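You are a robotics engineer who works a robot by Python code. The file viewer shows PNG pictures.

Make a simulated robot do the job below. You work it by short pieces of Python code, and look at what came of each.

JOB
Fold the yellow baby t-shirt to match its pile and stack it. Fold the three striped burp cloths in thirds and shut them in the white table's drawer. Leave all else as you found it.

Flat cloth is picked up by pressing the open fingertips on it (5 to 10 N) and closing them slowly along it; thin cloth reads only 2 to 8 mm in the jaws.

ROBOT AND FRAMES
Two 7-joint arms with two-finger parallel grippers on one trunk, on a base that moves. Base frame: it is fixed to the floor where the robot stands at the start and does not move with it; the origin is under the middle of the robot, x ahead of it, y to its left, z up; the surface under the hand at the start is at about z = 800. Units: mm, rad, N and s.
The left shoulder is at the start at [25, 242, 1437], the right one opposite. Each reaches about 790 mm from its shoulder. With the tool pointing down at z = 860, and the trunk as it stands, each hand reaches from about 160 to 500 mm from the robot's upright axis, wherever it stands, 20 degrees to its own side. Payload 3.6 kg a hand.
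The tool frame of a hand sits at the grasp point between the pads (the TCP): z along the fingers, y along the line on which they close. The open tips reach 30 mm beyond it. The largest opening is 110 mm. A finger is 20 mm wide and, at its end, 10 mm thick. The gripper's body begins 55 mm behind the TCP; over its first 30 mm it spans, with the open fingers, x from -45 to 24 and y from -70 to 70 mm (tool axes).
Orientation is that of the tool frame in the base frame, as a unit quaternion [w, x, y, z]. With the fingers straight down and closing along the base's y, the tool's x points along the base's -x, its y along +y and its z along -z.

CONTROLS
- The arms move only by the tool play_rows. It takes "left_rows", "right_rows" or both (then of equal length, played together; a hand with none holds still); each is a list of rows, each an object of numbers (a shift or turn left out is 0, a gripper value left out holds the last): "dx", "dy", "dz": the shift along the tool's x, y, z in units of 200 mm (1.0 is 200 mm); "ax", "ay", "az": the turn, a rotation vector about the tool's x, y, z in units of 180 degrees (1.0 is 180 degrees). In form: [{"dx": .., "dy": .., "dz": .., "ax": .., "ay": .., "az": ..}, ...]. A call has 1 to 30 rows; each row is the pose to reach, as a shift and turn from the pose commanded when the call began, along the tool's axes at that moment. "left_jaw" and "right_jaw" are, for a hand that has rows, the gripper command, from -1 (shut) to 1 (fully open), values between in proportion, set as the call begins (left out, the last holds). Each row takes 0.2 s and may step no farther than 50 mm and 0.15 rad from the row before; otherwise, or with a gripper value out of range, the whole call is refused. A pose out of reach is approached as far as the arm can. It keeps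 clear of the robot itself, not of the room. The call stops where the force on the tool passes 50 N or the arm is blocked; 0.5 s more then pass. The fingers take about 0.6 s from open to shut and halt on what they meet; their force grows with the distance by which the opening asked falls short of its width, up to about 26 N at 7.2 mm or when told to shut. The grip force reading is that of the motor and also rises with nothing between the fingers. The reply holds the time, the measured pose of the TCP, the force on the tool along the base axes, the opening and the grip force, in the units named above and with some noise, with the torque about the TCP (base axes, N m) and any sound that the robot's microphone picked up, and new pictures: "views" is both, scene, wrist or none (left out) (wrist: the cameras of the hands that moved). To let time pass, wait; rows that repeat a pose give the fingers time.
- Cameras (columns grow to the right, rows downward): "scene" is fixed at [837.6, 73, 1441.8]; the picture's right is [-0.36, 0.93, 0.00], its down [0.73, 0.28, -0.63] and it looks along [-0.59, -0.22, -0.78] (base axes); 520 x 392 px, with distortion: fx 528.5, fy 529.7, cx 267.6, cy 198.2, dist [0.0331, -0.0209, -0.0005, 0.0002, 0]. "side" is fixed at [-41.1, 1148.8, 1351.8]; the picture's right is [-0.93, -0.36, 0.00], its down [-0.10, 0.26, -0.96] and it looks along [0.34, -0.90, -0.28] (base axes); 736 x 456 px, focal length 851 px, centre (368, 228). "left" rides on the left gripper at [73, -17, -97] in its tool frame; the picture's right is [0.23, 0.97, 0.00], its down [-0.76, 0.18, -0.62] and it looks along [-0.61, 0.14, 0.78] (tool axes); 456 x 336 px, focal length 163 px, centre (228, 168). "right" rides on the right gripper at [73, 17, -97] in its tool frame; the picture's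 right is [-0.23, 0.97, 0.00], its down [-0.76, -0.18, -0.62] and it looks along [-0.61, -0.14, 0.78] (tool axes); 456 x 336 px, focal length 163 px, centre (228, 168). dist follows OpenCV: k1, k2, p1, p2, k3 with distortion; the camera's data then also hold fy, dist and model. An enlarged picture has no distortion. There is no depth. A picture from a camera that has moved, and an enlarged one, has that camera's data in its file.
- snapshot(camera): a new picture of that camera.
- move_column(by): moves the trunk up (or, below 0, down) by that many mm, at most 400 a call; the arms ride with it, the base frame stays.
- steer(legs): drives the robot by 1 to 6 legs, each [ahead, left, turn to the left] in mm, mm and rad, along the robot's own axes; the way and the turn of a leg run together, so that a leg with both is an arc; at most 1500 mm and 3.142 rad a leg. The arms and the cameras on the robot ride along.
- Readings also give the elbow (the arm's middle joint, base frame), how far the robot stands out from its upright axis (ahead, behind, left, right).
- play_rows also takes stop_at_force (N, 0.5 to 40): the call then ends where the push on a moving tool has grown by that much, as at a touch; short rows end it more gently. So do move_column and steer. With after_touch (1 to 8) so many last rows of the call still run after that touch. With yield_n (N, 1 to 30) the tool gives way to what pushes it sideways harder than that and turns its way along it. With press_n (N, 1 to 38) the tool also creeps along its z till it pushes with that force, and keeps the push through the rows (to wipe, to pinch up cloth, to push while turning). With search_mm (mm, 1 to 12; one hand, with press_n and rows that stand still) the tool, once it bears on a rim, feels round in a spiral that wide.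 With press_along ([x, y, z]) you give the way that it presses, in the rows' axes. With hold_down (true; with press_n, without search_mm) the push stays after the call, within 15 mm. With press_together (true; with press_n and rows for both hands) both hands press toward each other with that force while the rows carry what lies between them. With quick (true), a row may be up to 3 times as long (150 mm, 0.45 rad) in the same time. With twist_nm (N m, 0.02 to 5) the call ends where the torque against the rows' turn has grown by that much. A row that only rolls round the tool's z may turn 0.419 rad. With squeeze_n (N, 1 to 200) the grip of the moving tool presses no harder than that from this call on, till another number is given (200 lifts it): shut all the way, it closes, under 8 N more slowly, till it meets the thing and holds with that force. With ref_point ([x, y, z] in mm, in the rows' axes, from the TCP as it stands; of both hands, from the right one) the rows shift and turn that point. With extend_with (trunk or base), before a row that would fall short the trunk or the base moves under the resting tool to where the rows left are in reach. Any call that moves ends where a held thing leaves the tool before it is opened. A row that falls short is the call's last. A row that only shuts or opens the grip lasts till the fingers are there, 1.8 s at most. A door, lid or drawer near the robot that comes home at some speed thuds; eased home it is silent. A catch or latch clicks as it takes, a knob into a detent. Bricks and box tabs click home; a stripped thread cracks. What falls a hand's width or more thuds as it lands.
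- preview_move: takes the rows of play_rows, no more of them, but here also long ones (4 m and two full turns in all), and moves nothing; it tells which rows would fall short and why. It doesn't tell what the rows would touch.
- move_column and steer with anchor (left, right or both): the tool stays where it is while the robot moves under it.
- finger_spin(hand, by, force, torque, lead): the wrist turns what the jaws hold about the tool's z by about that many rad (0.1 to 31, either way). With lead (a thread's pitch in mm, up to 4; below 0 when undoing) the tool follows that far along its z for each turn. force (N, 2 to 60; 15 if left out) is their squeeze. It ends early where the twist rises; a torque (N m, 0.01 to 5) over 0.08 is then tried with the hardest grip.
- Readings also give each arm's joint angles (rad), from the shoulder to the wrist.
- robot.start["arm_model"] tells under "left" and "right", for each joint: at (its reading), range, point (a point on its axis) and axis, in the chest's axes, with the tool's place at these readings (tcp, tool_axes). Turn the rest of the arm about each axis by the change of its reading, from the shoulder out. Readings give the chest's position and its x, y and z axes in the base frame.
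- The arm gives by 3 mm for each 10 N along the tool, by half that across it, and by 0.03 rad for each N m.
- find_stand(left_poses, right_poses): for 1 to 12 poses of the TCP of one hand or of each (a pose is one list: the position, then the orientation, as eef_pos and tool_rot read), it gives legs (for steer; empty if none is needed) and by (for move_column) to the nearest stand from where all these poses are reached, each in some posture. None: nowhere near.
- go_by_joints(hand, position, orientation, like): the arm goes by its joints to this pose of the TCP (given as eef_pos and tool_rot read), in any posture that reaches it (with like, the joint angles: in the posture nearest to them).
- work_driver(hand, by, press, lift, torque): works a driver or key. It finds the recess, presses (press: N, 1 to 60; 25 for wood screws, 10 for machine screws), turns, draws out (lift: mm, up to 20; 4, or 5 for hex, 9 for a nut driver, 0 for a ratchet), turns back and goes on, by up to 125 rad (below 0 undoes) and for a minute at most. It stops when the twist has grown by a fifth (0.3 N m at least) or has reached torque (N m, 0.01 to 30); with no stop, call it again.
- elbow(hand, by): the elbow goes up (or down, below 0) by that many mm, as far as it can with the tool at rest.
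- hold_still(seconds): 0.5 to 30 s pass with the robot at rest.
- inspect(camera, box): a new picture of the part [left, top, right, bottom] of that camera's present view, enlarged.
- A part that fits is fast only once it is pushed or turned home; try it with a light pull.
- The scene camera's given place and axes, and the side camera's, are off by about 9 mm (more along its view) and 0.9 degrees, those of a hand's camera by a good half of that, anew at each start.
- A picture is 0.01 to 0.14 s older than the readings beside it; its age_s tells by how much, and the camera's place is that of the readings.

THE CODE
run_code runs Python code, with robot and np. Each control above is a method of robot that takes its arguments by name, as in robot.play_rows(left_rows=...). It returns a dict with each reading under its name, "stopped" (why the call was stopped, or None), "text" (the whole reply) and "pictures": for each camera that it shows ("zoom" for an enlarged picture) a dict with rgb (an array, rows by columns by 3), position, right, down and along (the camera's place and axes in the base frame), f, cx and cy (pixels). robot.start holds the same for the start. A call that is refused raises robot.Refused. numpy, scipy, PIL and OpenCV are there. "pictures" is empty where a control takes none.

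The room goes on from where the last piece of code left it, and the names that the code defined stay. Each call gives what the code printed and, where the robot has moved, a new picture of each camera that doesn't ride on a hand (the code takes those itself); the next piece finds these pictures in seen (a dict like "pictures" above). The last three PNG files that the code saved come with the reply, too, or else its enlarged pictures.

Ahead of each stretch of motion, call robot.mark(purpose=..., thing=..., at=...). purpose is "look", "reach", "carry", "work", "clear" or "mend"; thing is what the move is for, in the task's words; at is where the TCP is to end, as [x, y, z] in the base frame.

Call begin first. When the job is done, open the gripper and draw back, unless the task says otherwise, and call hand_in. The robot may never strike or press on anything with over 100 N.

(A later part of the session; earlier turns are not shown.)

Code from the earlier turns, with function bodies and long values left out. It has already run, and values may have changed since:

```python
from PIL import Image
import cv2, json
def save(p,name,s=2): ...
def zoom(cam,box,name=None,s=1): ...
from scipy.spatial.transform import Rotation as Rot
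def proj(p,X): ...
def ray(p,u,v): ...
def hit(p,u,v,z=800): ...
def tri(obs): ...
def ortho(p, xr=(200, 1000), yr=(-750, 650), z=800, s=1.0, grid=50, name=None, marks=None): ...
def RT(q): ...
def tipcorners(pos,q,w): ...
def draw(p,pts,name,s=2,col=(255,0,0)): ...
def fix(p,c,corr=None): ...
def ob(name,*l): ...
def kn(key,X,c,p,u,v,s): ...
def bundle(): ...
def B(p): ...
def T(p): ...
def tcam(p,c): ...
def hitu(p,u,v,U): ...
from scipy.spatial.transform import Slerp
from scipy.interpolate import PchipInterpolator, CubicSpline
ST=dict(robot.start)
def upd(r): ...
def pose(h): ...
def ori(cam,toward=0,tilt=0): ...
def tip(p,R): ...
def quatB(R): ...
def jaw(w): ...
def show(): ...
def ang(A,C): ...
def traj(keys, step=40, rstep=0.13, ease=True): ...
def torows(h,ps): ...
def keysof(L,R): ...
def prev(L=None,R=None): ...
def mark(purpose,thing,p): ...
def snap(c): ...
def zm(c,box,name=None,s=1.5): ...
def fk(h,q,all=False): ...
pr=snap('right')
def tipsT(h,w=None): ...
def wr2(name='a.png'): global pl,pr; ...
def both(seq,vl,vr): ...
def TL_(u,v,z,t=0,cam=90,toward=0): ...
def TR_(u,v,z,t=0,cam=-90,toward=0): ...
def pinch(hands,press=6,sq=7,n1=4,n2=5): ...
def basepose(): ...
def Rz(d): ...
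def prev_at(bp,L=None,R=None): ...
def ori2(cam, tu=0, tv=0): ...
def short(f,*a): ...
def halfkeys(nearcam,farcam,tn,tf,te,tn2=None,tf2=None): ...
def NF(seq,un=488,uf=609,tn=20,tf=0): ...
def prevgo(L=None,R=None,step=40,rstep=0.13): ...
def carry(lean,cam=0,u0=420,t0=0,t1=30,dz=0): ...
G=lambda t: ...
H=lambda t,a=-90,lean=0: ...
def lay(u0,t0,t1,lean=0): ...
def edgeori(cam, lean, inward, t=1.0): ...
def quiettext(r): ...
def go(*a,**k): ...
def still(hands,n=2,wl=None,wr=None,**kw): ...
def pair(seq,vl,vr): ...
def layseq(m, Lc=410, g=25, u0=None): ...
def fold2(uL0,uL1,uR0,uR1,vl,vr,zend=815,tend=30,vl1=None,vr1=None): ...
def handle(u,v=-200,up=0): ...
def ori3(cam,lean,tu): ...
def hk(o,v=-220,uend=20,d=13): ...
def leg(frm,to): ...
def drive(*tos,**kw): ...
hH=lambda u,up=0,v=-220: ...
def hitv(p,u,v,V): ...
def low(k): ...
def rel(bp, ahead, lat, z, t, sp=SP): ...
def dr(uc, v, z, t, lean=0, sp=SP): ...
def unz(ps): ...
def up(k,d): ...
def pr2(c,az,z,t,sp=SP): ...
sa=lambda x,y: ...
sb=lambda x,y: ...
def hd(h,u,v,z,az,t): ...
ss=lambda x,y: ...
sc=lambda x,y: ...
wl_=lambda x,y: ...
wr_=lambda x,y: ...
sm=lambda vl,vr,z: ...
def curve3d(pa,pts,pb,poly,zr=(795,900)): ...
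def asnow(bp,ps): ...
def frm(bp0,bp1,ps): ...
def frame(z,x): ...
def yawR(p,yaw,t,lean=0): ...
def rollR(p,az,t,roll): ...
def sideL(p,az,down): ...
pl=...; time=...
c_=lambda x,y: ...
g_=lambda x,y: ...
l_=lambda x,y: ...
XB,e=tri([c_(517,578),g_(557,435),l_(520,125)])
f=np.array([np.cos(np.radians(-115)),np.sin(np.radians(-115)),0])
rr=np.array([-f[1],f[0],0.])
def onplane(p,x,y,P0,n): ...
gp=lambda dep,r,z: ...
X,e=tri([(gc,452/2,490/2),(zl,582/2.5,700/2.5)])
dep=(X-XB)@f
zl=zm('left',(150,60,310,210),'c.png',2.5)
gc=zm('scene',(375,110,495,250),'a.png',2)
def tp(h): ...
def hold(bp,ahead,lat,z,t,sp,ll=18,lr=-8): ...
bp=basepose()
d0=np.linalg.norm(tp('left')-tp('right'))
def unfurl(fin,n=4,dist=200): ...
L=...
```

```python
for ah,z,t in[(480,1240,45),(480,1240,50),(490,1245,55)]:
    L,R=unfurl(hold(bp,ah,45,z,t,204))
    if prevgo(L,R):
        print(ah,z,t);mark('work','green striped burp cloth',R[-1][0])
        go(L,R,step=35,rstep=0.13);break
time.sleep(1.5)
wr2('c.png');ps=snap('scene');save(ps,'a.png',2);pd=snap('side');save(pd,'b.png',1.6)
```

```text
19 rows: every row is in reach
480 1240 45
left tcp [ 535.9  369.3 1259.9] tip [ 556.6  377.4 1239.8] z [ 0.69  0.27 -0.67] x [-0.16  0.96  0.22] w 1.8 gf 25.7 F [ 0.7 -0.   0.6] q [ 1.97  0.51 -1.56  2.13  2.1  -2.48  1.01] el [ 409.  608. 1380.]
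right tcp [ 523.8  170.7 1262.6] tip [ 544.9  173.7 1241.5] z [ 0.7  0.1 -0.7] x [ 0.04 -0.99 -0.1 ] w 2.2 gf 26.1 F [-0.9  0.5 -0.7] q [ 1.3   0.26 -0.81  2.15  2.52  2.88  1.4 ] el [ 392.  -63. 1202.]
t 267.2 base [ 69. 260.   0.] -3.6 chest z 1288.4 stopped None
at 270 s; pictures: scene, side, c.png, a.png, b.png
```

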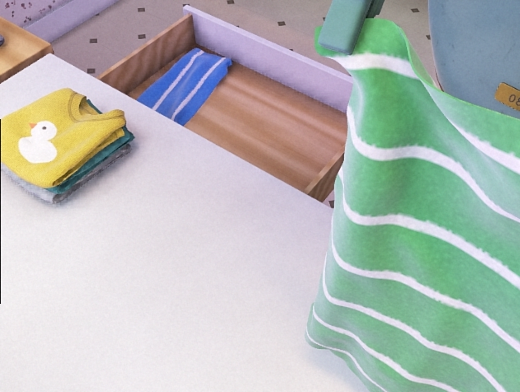

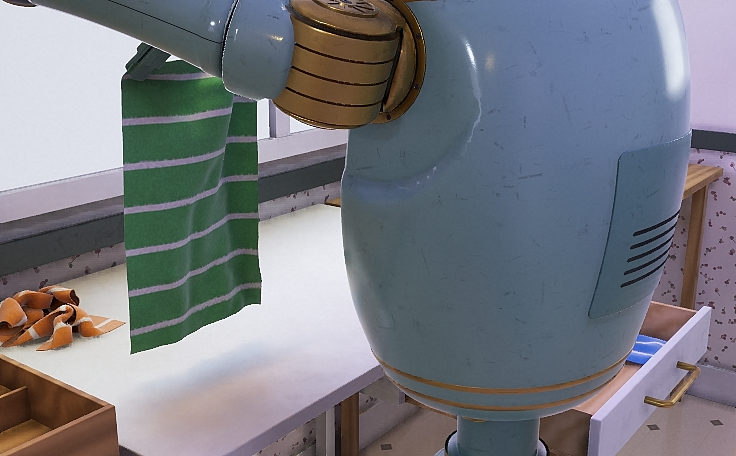

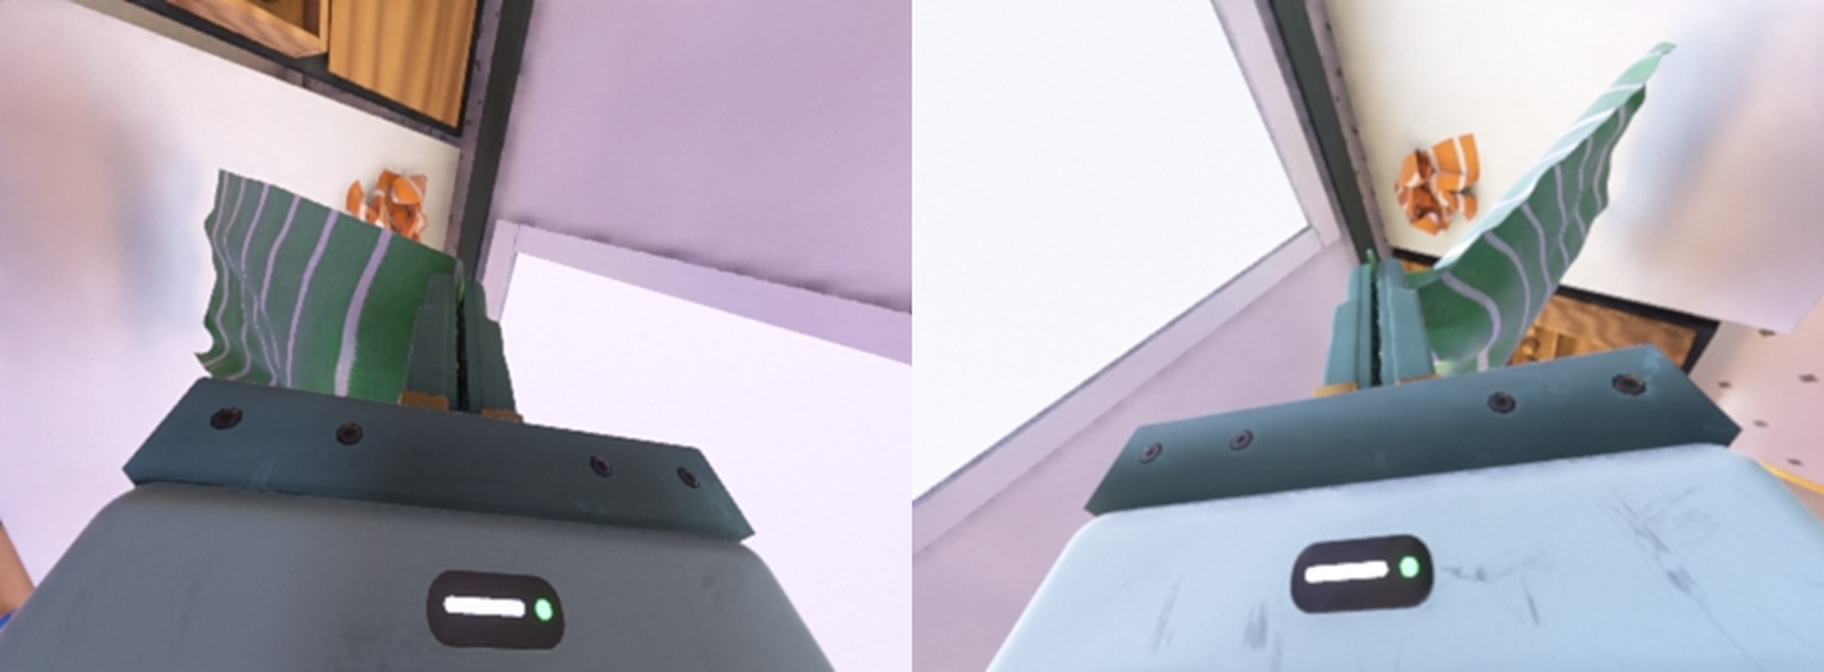

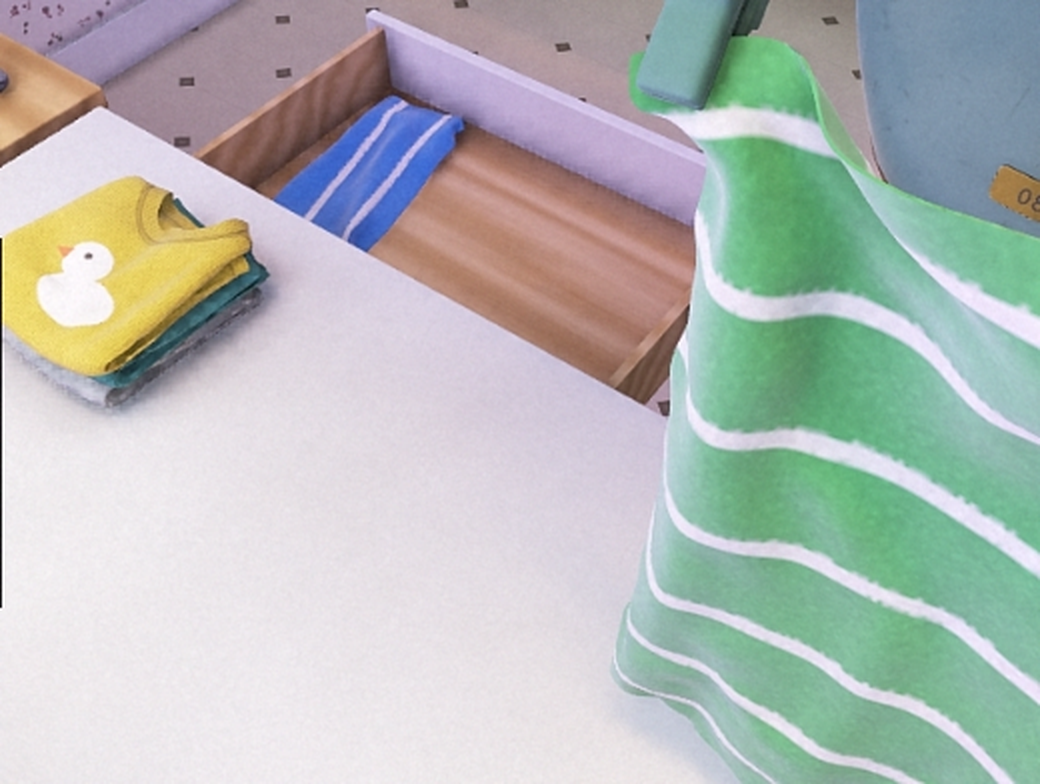

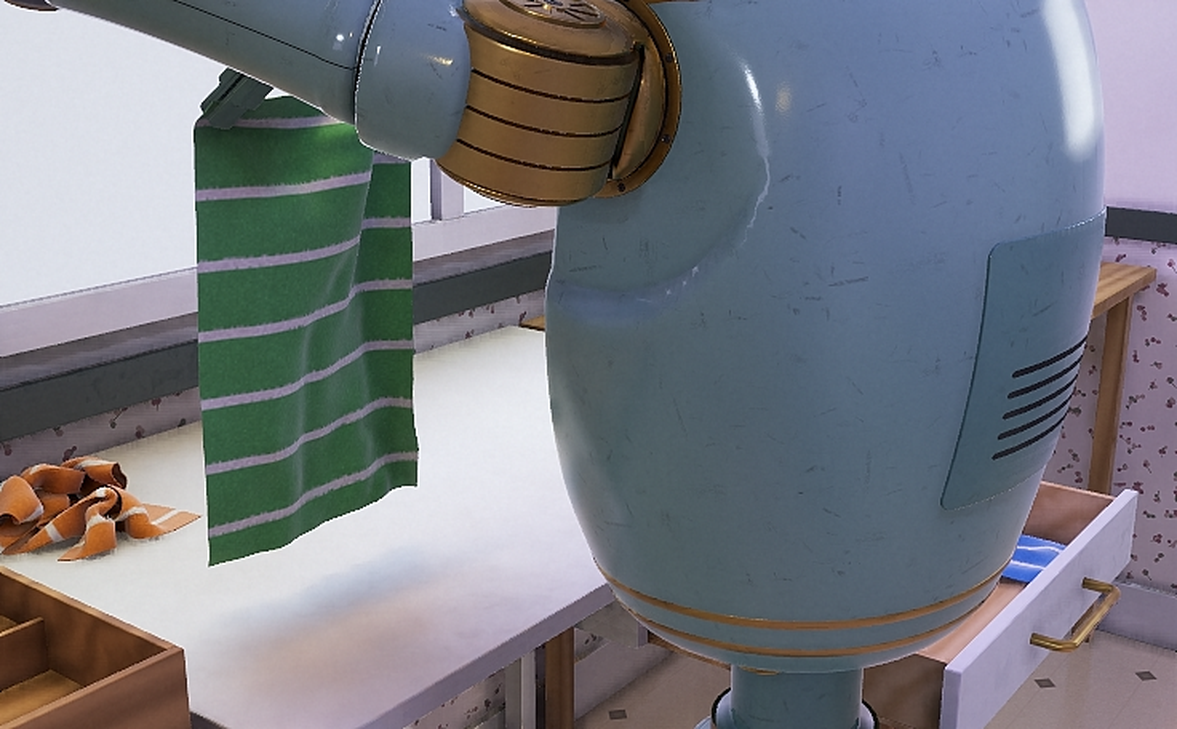

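```python
wl_=lambda x,y:(pl,x/2,y/2);wr_=lambda x,y:(pr,(x-912)/2,y/2);d_=lambda x,y:(pd,x/1.6,y/1.6)
BL,e=tri([wl_(220,170),d_(210,566)]);print('BL',BL.round(),e)
BR,e=tri([wr_(1675,45),d_(416,485)]);print('BR',BR.round(),e,np.linalg.norm(BL-BR))
for a_,b_ in[((387,232),(196,195)),((335,210),(198,268)),((298,198),(200,338)),((268,187),(202,405)),((247,178),(205,468)),((229,173),(208,532))]:
    print(tri([wl_(*a_),d_(*b_)])[0].round())
gs=zm('side',(110,30,270,130),'a.png',1.6);zm('scene',(300,0,520,170),'b.png',2)
gs2=zm('side',(115,260,275,365),'c.png',1.6)
```

```text
BL [582. 395. 846.] [0.5110265575756336, 0.5110265575756969]
BR [531. 180. 866.] [3.3631086788504425, 3.3631086788504607] 222.23114279528252
[ 566.  391. 1177.]
[ 569.  393. 1116.]
[ 573.  393. 1056.]
[575. 395. 997.]
[577. 396. 940.]
[581. 395. 879.]
at 270 s; pictures: a.png, b.png, c.png
```

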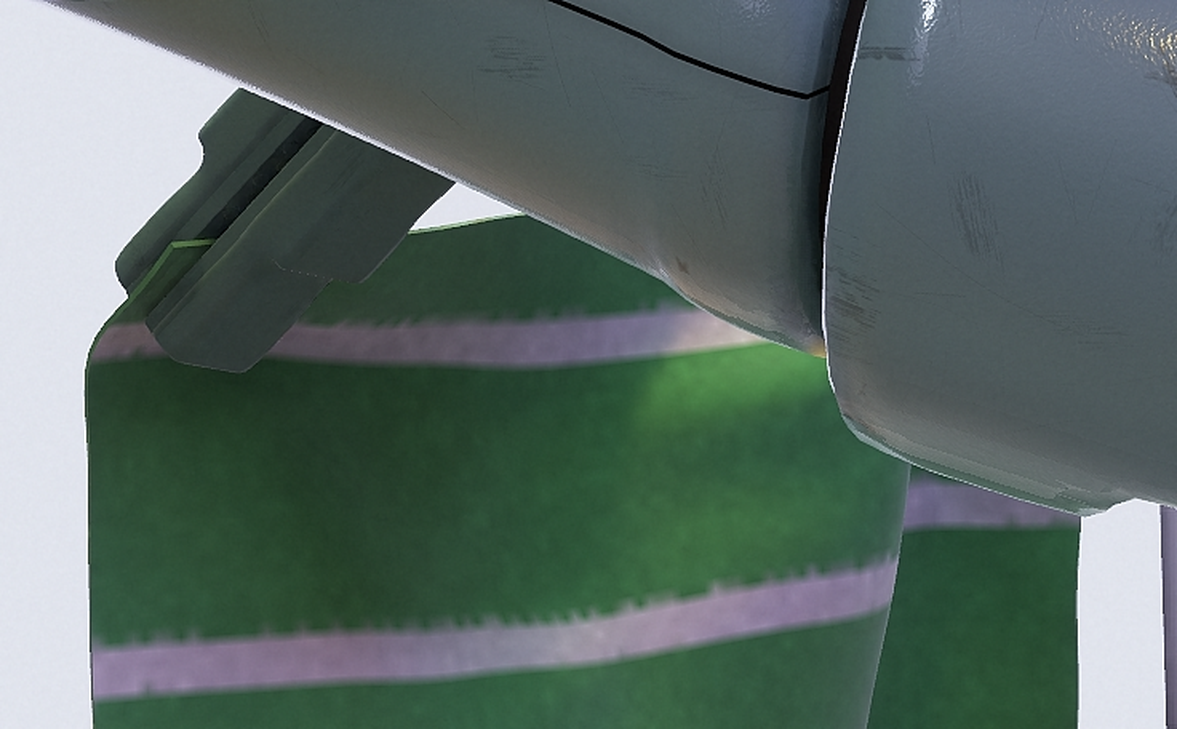

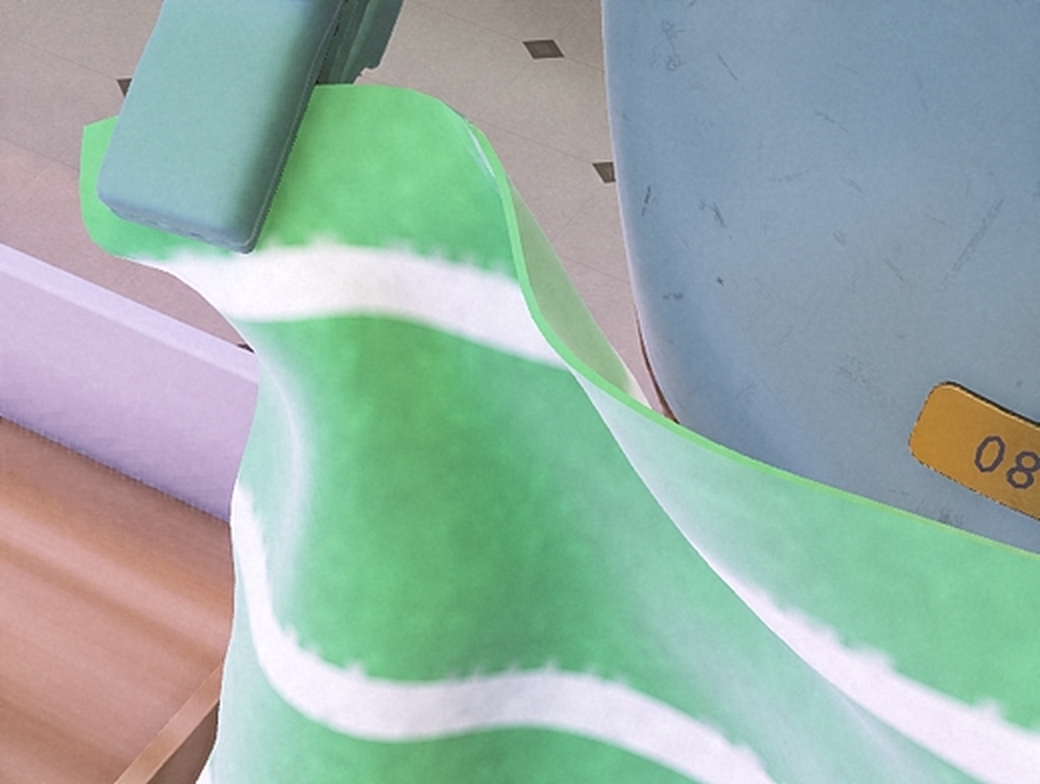

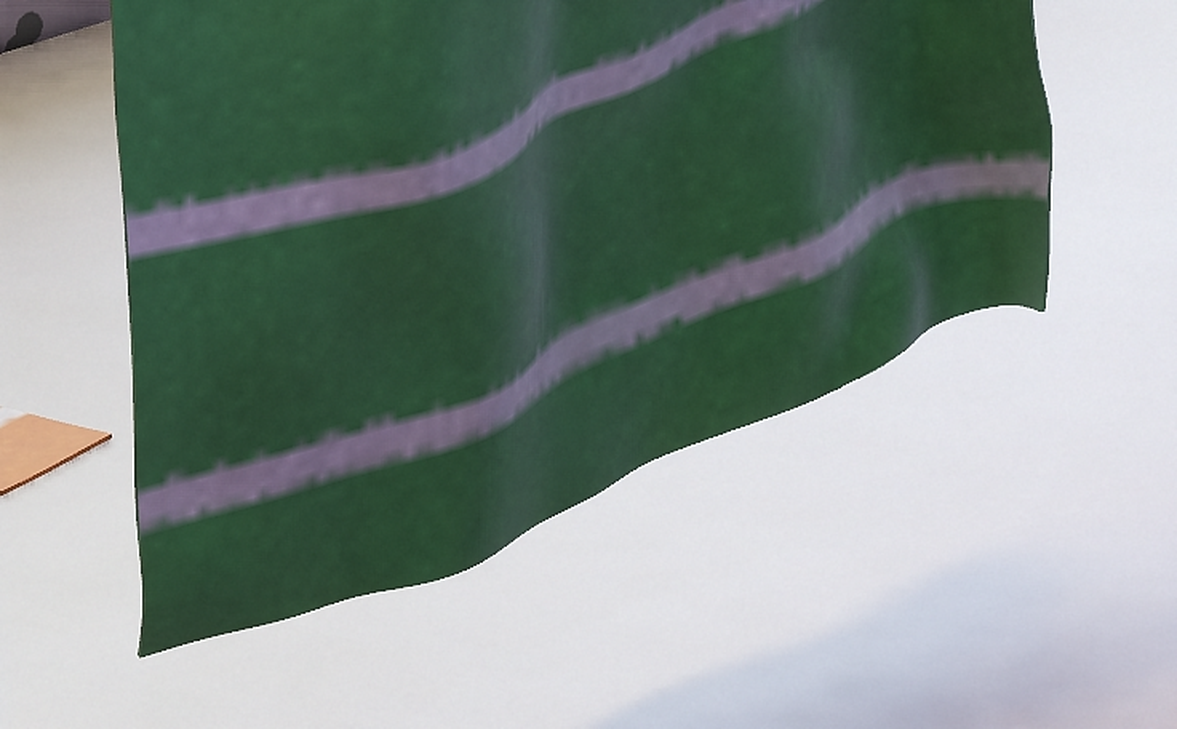

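```python
def sim(keys,Lfree=398,Lg=22,mu=0.5,N=57,speed=160.,plot=None):
    # keys: (x,z,tilt); x toward the robot, z above the floor, tilt>0: fingers point away from the robot
    ds=Lfree/(N-1);g=9810.;Bm=g*Lg**3;EA=3e8;dt=2.5e-4
    K=np.array(keys,float);seg=np.maximum(np.linalg.norm(np.diff(K[:,:2],axis=0),axis=1)/speed,0.05);t=np.r_[0,np.cumsum(seg)];P=PchipInterpolator(t,K)
    ts=np.arange(-0.6,t[-1]+0.4,dt);H=P(np.clip(ts,0,t[-1]))
    X=np.stack([np.full(N,K[0,0]),K[0,1]-ds*np.arange(N)],1);V=np.zeros_like(X);shots=[];nk=1
    for i,h in enumerate(H):
        a=np.radians(h[2]);gh=h[:2]+ds*np.array([np.sin(a),np.cos(a)])
        X[0]=h[:2];Y=np.vstack([gh,X]);d=Y[1:]-Y[:-1];l=np.hypot(d[:,0],d[:,1]);tn=d/l[:,None]
        th=np.arctan2(tn[:-1,0]*tn[1:,1]-tn[:-1,1]*tn[1:,0],(tn[:-1]*tn[1:]).sum(1));M=np.r_[0,Bm*th/ds**2,0]
        S=(M[:-1]-M[1:])/l;Fe=(EA*(l/ds-1)/ds)[:,None]*tn+S[:,None]*np.stack([-tn[:,1],tn[:,0]],1)
        A=-Fe.copy();A[:-1]+=Fe[1:];A[:,1]-=g
        lap=np.zeros_like(V);lap[1:-1]=V[2:]+V[:-2]-2*V[1:-1]
        V+=dt*(A-(14 if ts[i]<0 else 5)*V+300*lap)
        pen=-(X[:,1]+dt*V[:,1])/dt;c=pen>0
        V[c,1]+=pen[c];V[c,0]-=np.sign(V[c,0])*np.minimum(np.abs(V[c,0]),mu*pen[c])
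        V[0]=0;X+=dt*V
        if nk<len(t) and ts[i]>=t[nk]:shots.append(X.copy());nk+=1
    shots.append(X.copy());x=X[::-1,0];s=ds*np.arange(N);dx=np.sign(np.diff(x));tu=[j+1 for j in range(N-2) if dx[j]*dx[j+1]<0]
    if plot:
        im=np.full((900,800,3),255,np.uint8)
        for k,sh in enumerate(shots):cv2.polylines(im,[np.stack([250+2*sh[:,0],860-2*sh[:,1]],1).round().astype(np.int32)],False,(255,0,0) if k==len(shots)-1 else (0,30*k%200,200),1,cv2.LINE_AA)
        for q in(0,140):cv2.line(im,(250+2*q,0),(250+2*q,899),(180,180,180))
        Image.fromarray(im).save(plot)
    return 'edge %.0f'%x[0],[(int(s[j]),int(x[j])) for j in tu],'top %.0f'%X[X[:,1].argsort()][0,1],shots
t0=time.time()
k1=[(0,410,30),(12,392,30),(70,365,27),(130,315,22),(160,272,18),(150,245,15),(90,205,10),(20,160,5),(-15,130,5),(0,110,8),(60,75,18),(100,40,26),(113,22,30)]
o=sim(k1,plot='a.png');print(o[:2],time.time()-t0)
kb=[(-37,415,52),(3,378,50),(158,300,38),(233,200,22),(273,125,10),(258,115,0),(221,85,-14),(189,43,-28),(173,12,-36)]
o=sim(kb,Lfree=380,plot='b.png');print('blue replay',o[:2])
```

```text
('edge -19', [(156, 129), (284, 15)]) 1.0562138557434082
blue replay ('edge 5', [(271, 269)])
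at 270 s; pictures: a.png, b.png
```

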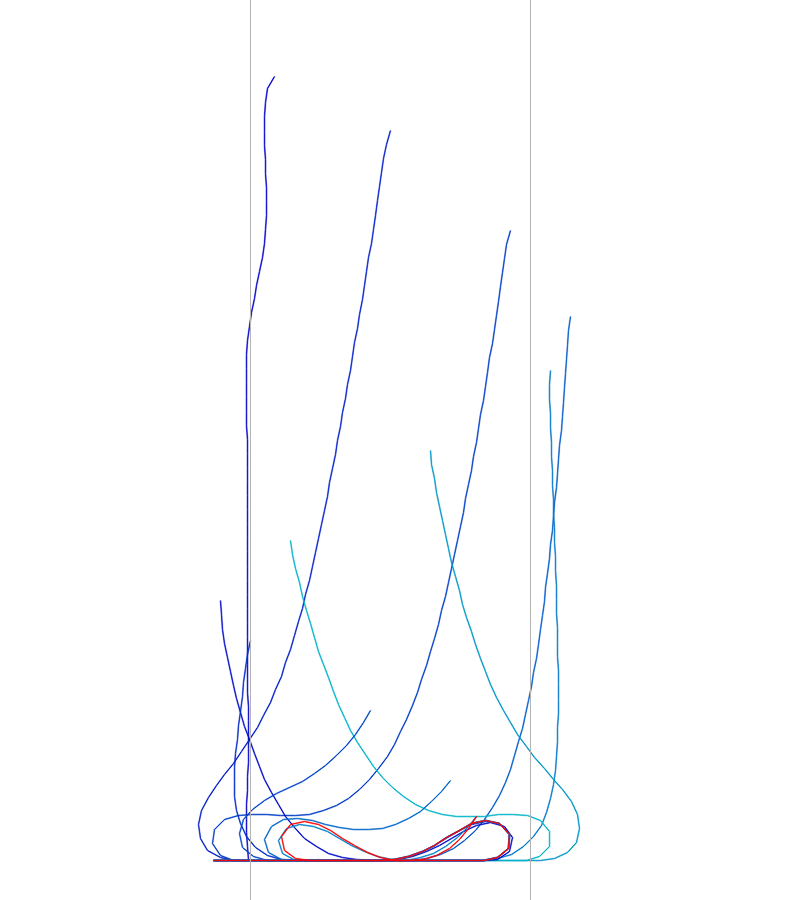

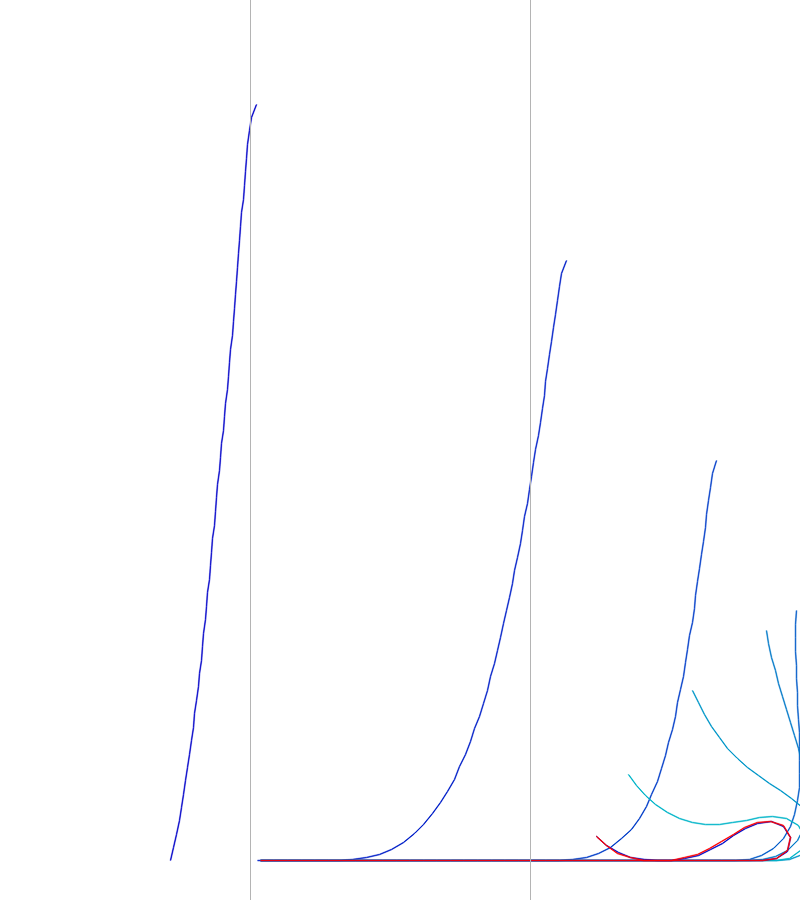

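```python
def zkeys(a=0,b=0):
    return [(0,415,30),(25,398,30),(85,372,27),(140,325,22),(160+a,285,18),(150+a,262,15),(90+a,225,10),(10+b,180,5),(-25+b,143,5),(-12+b,120,8),(50+b/2,85,18),(98,45,26),(116,24,30)]
for a_,b_ in[(0,0),(5,-8),(0,-15),(10,-15)]:
    print(a_,b_,sim(zkeys(a_,b_),plot='a.png' if (a_,b_)==(5,-8) else None)[:2])
for Lg,mu in[(17,0.5),(27,0.5),(22,0.3),(22,0.8)]:
    print(Lg,mu,sim(zkeys(5,-8),Lg=Lg,mu=mu)[:2])
```

```text
0 0 ('edge 3', [(127, 128), (270, 5)])
5 -8 ('edge 2', [(127, 124), (262, 1)])
0 -15 ('edge 3', [(120, 121), (262, -2)])
10 -15 ('edge 2', [(120, 120), (262, -2)])
17 0.5 ('edge 3', [(127, 127), (270, 1)])
27 0.5 ('edge 2', [(127, 123), (262, 4)])
22 0.3 ('edge 3', [(127, 123), (262, 0)])
22 0.8 ('edge 4', [(127, 127), (270, 3)])
at 270 s; pictures: a.png
```

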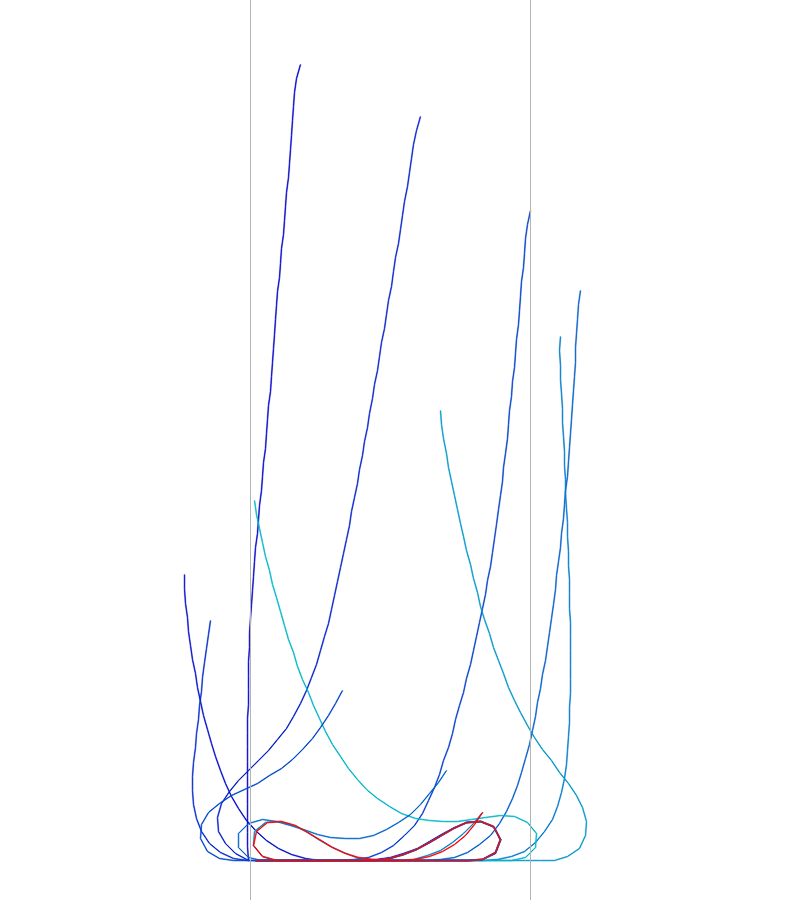

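```python
def zkeys(c=0):
    return [(0,415,32),(25,398,32),(85,372,28),(140,322,22),(162,278,16),(152,254,13),(92,216-c,10),(15,168-c,8),(-20,134-c,8),(-8,113-c,10),(50,82,18),(98,48,26),(116,28,30)]
for c in(0,5):print(c,sim(zkeys(c))[:2])
def dz2(v,z,t,uc=183,sp=219,ll=22,lr=3,dzr=0):
    Q=Rz(-90)
    return (tip((uc+sp/2,v,z),Q@ori3(90,ll,t)),tip((uc-sp/2,v,z+2+dzr),Q@ori3(-90,lr,t)))
V0=-283
bp=basepose();H0=hold(bp,480,62,1240,45,219,20,0)
prevgo([H0[0]],[H0[1]])
for bD in[(115,230,-90),(115,210,-90)]:
    ks=[(frm(bp,bD,H0[0]),frm(bp,bD,H0[1])),dz2(V0+5,1170,38)]+[dz2(V0+x,690+z,t) for x,z,t in zkeys()]
    L,R=unz(ks);print(bD,short(prev_at,bD,L,R))
```

```text
0 ('edge 1', [(135, 133), (277, 14)])
5 ('edge 1', [(142, 136), (277, 15)])
3 rows: every row is in reach
(115, 230, -90) every row is in reach
(115, 210, -90) every row is in reach
at 270 s; pictures: scene, side
```

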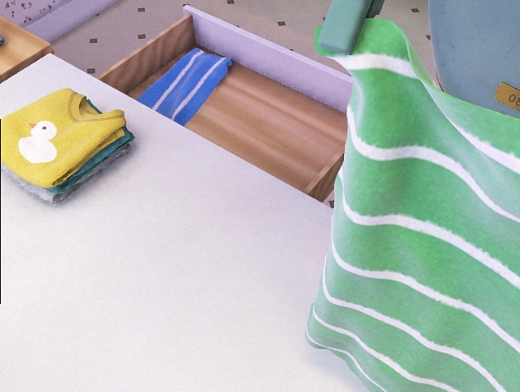

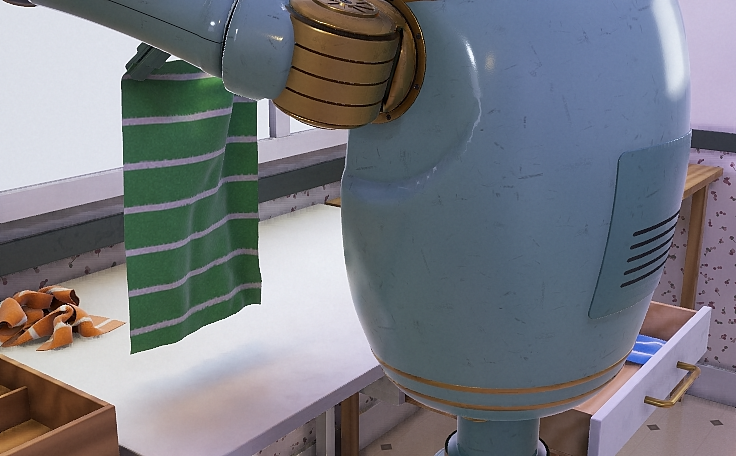

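```python
mark('carry','green striped burp cloth',dz2(V0+5,1170,38)[1][0])
go([H0[0]],[H0[1]],step=20,quiet=True)
print(ST['left_force'] if 'left_force' in ST else '')
drive((115,230,-90))
time.sleep(1.0)
wr2('c.png');ps=snap('scene');save(ps,'a.png',2)
```

```text
left tcp [ 303.1 -218.8 1260.3] tip [ 314.3 -238.1 1240.3] z [ 0.37 -0.65 -0.67] x [0.93 0.29 0.24] w 1.8 gf 26.3 F [ 0.2 -0.6  0.8] q [ 1.98  0.56 -1.57  2.15  2.09 -2.48  0.99] el [ 518.  -56. 1379.]
right tcp [  94.8 -229.4 1263.1] tip [  96.  -250.7 1242. ] z [ 0.04 -0.71 -0.7 ] x [-1.   -0.05 -0.  ] w 2.2 gf 26.4 F [ 0.4  0.9 -0.7] q [ 1.5   0.27 -1.05  2.08  2.62  2.88  1.61] el [-163. -137. 1259.]
t 274.8 base [115. 230.   0.] -86.9 chest z 1288.2 stopped None
at 276 s; pictures: scene, side, c.png, a.png
```

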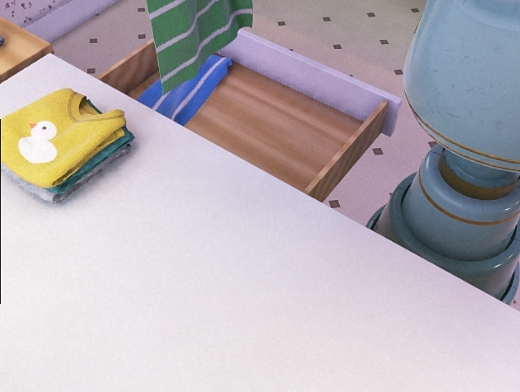

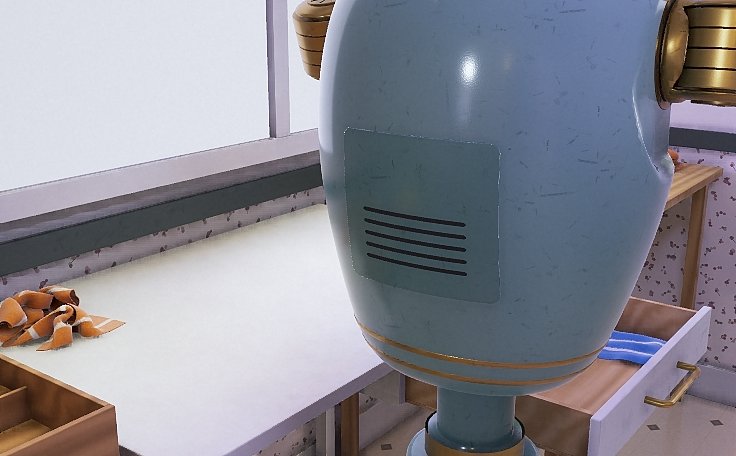

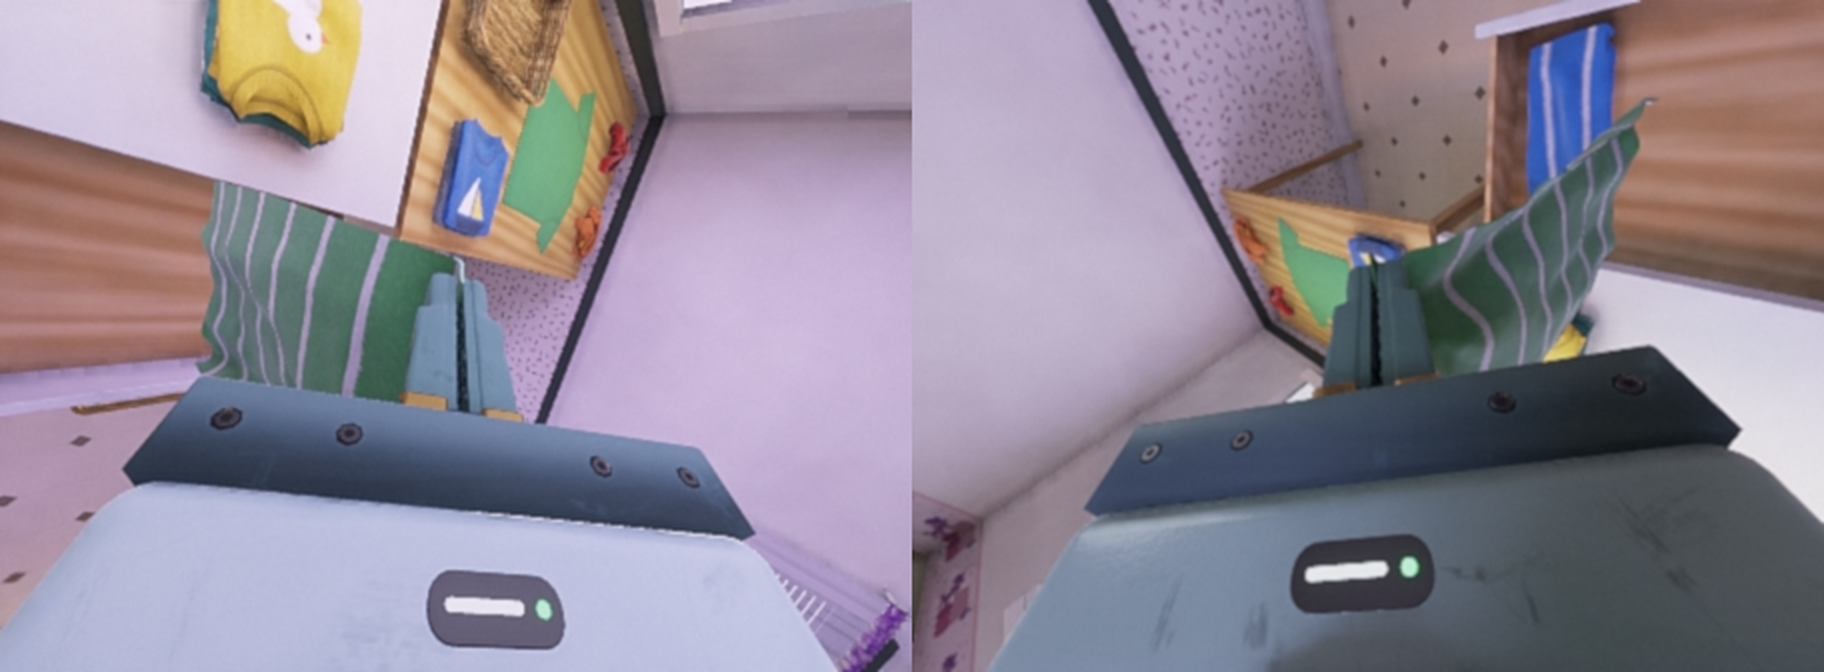

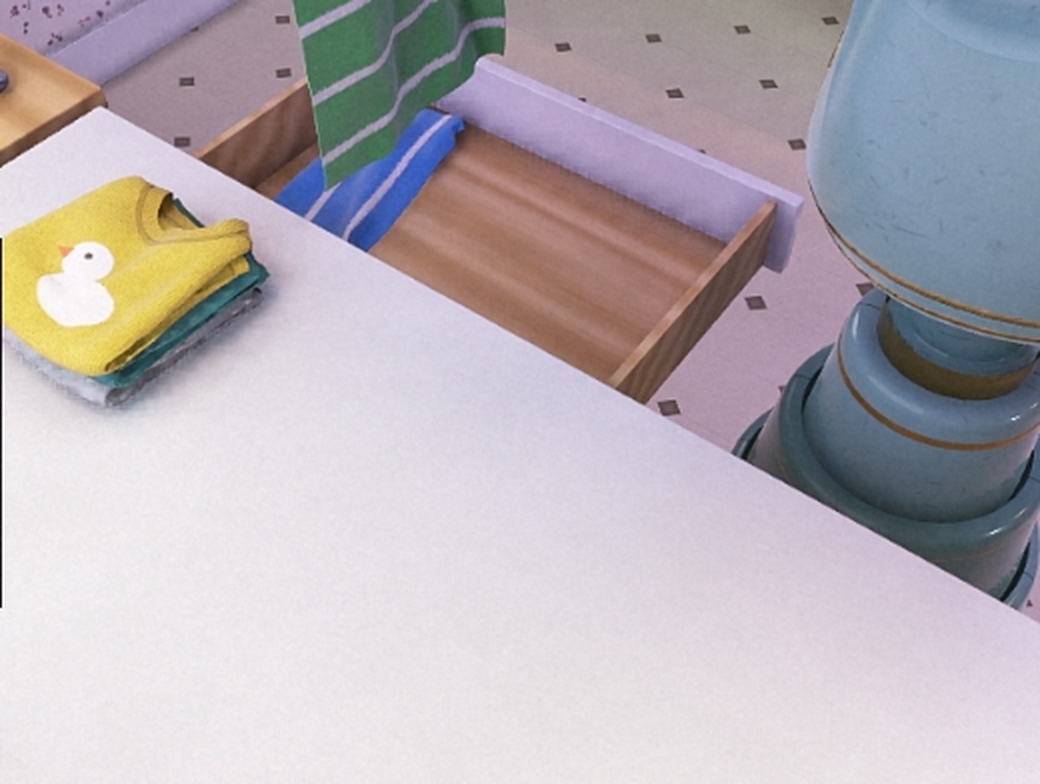

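```python
wl_=lambda x,y:(pl,x/2,y/2);wr_=lambda x,y:(pr,(x-912)/2,y/2);s_=lambda x,y:(ps,x/2,y/2)
print('BL',tri([wl_(215,181),s_(326,191)]));print('BR',tri([wr_(1657,99),s_(505,52)]))
L,R=unz([dz2(-262,1200,40,180,222,20,3),dz2(-268,1112,32,180,223,20,4)])
if prevgo(L,R):
    go(L,R,step=30)
    time.sleep(1.0)
    wr2('c.png');gc=zm('scene',(120,20,310,170),'a.png',2)
```

```text
BL (array([ 330.09, -257.8 ,  839.4 ]), [0.4930567064664378, 0.49305670646640926])
BR (array([ 104.48, -239.25,  858.3 ]), [0.757587700037112, 0.757587700037128])
5 rows: every row is in reach
left tcp [ 280.8 -252.8 1135.8] tip [ 291.  -267.8 1111.9] z [ 0.34 -0.5  -0.8 ] x [0.94 0.18 0.29] w 1.8 gf 25.9 F [ 0.  -0.4  0.7] q [ 1.6   0.48 -1.52  1.95  1.83 -2.38  0.73] el [ 495.  -83. 1276.]
right tcp [  70.1 -252.5 1138.9] tip [  68.2 -268.4 1113.5] z [-0.07 -0.53 -0.85] x [-1.    0.03  0.06] w 2.2 gf 25.9 F [ 0.3  0.5 -0.3] q [ 1.21  0.3  -1.05  1.96  2.63  2.74  1.66] el [-174. -116. 1173.]
t 277.7 base [115. 230.   0.] -86.9 chest z 1288.0 stopped None
at 279 s; pictures: scene, side, c.png, a.png
```

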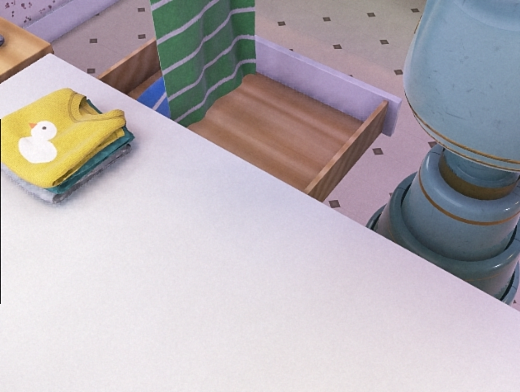

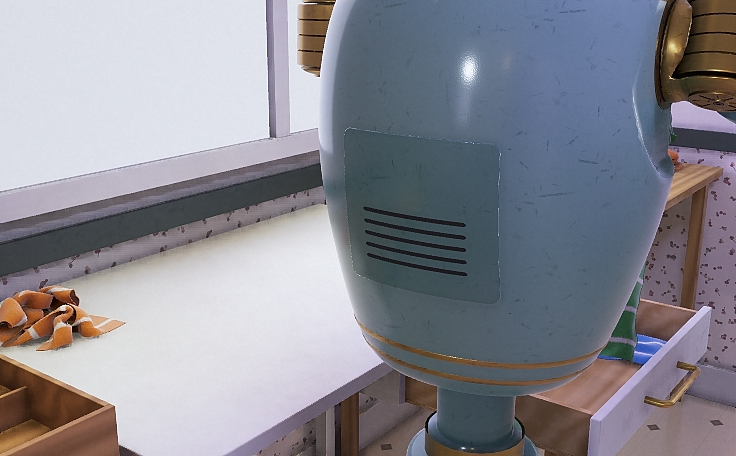

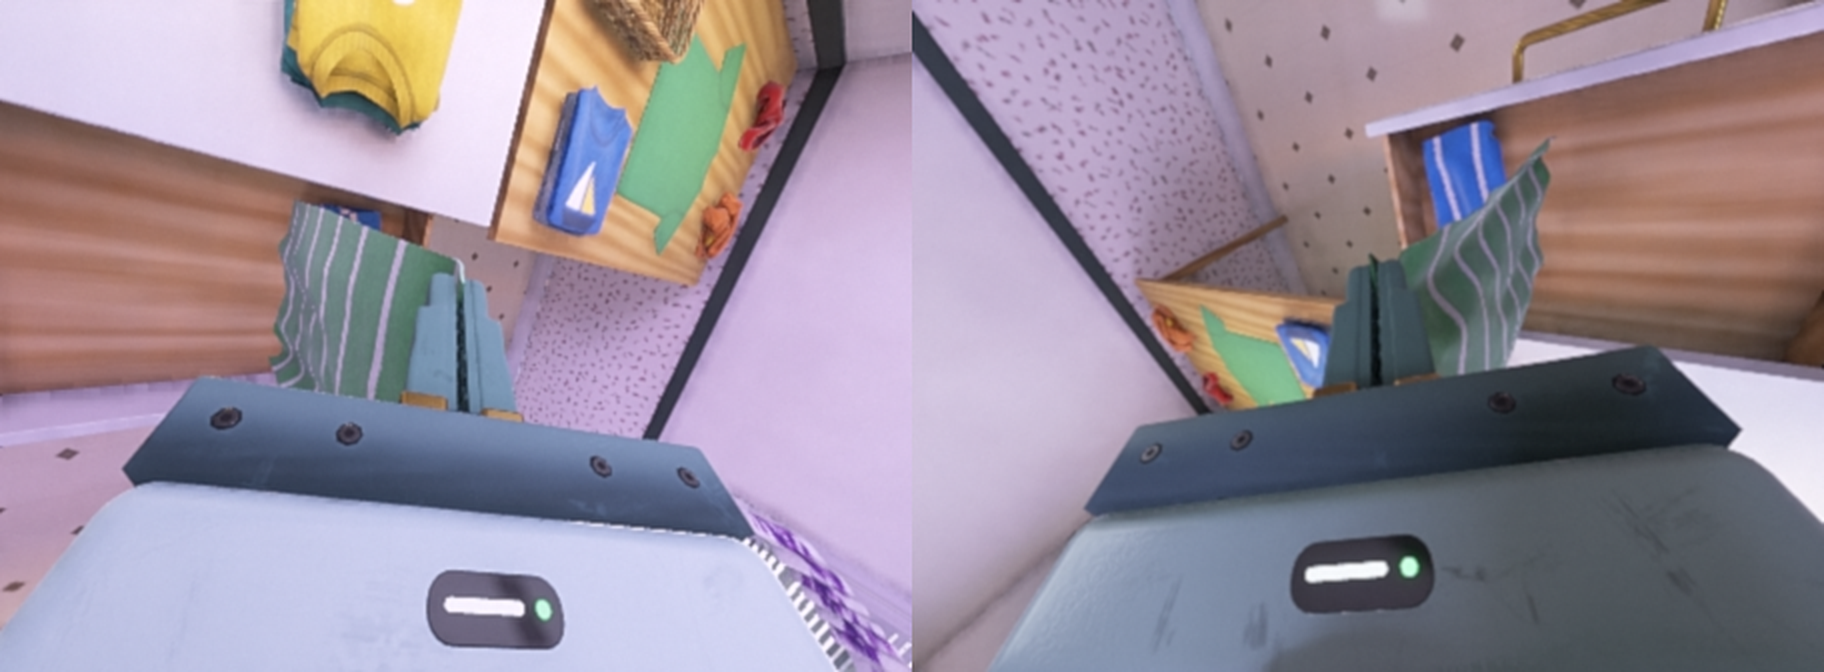

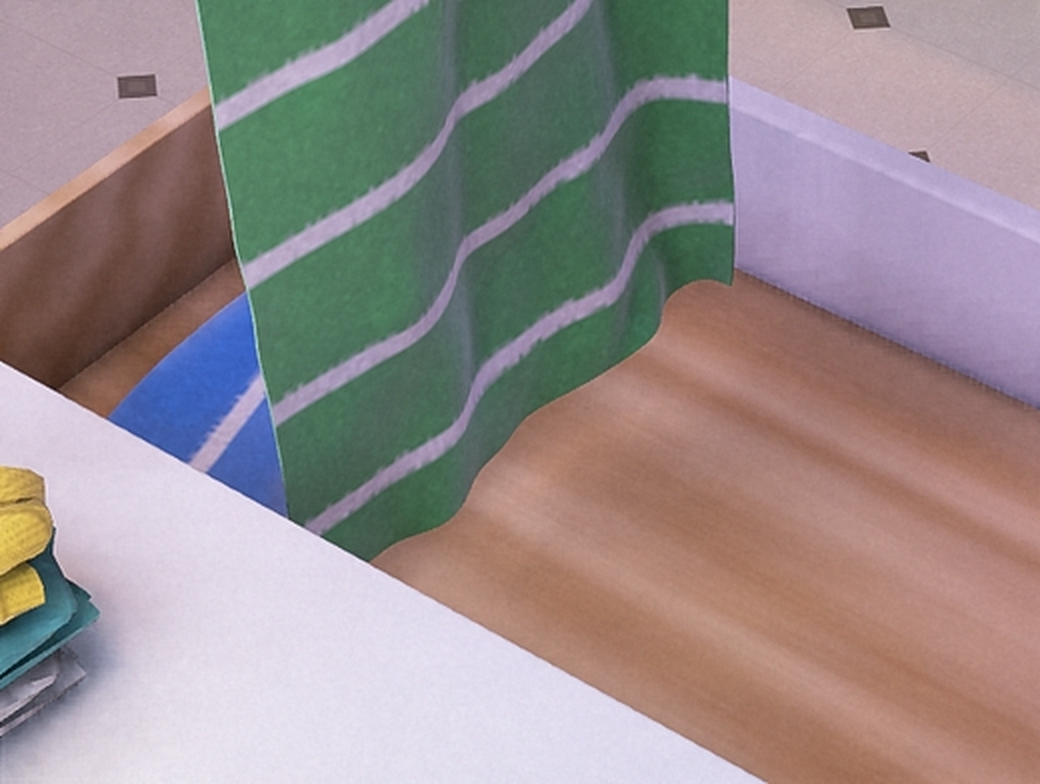

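```python
c_=lambda x,y:(gc,x/2,y/2)
zr=zm('right',(230,55,340,150),'a.png',2.4);zl=zm('left',(125,85,245,175),'b.png',2.4)
print('BR',tri([(pr,(1555-912)/2,137/2),c_(731,287)]))
for p_ in[(218,118),(245,278),(277,412),(305,527)]:print('L',onplane(gc,p_[0]/2,p_[1]/2,np.array([306,0,0]),np.array([1,0,0])).round())
sd=zm('side',(590,250,690,380),'c.png',1.5)
```

```text
BR (array([  79.42, -256.37,  721.51]), [2.0473399298075843, 2.047339929807735])
L [ 306. -274.  923.]
L [ 306. -276.  862.]
L [ 306. -273.  807.]
L [ 306. -270.  756.]
at 279 s; pictures: a.png, b.png, c.png
```

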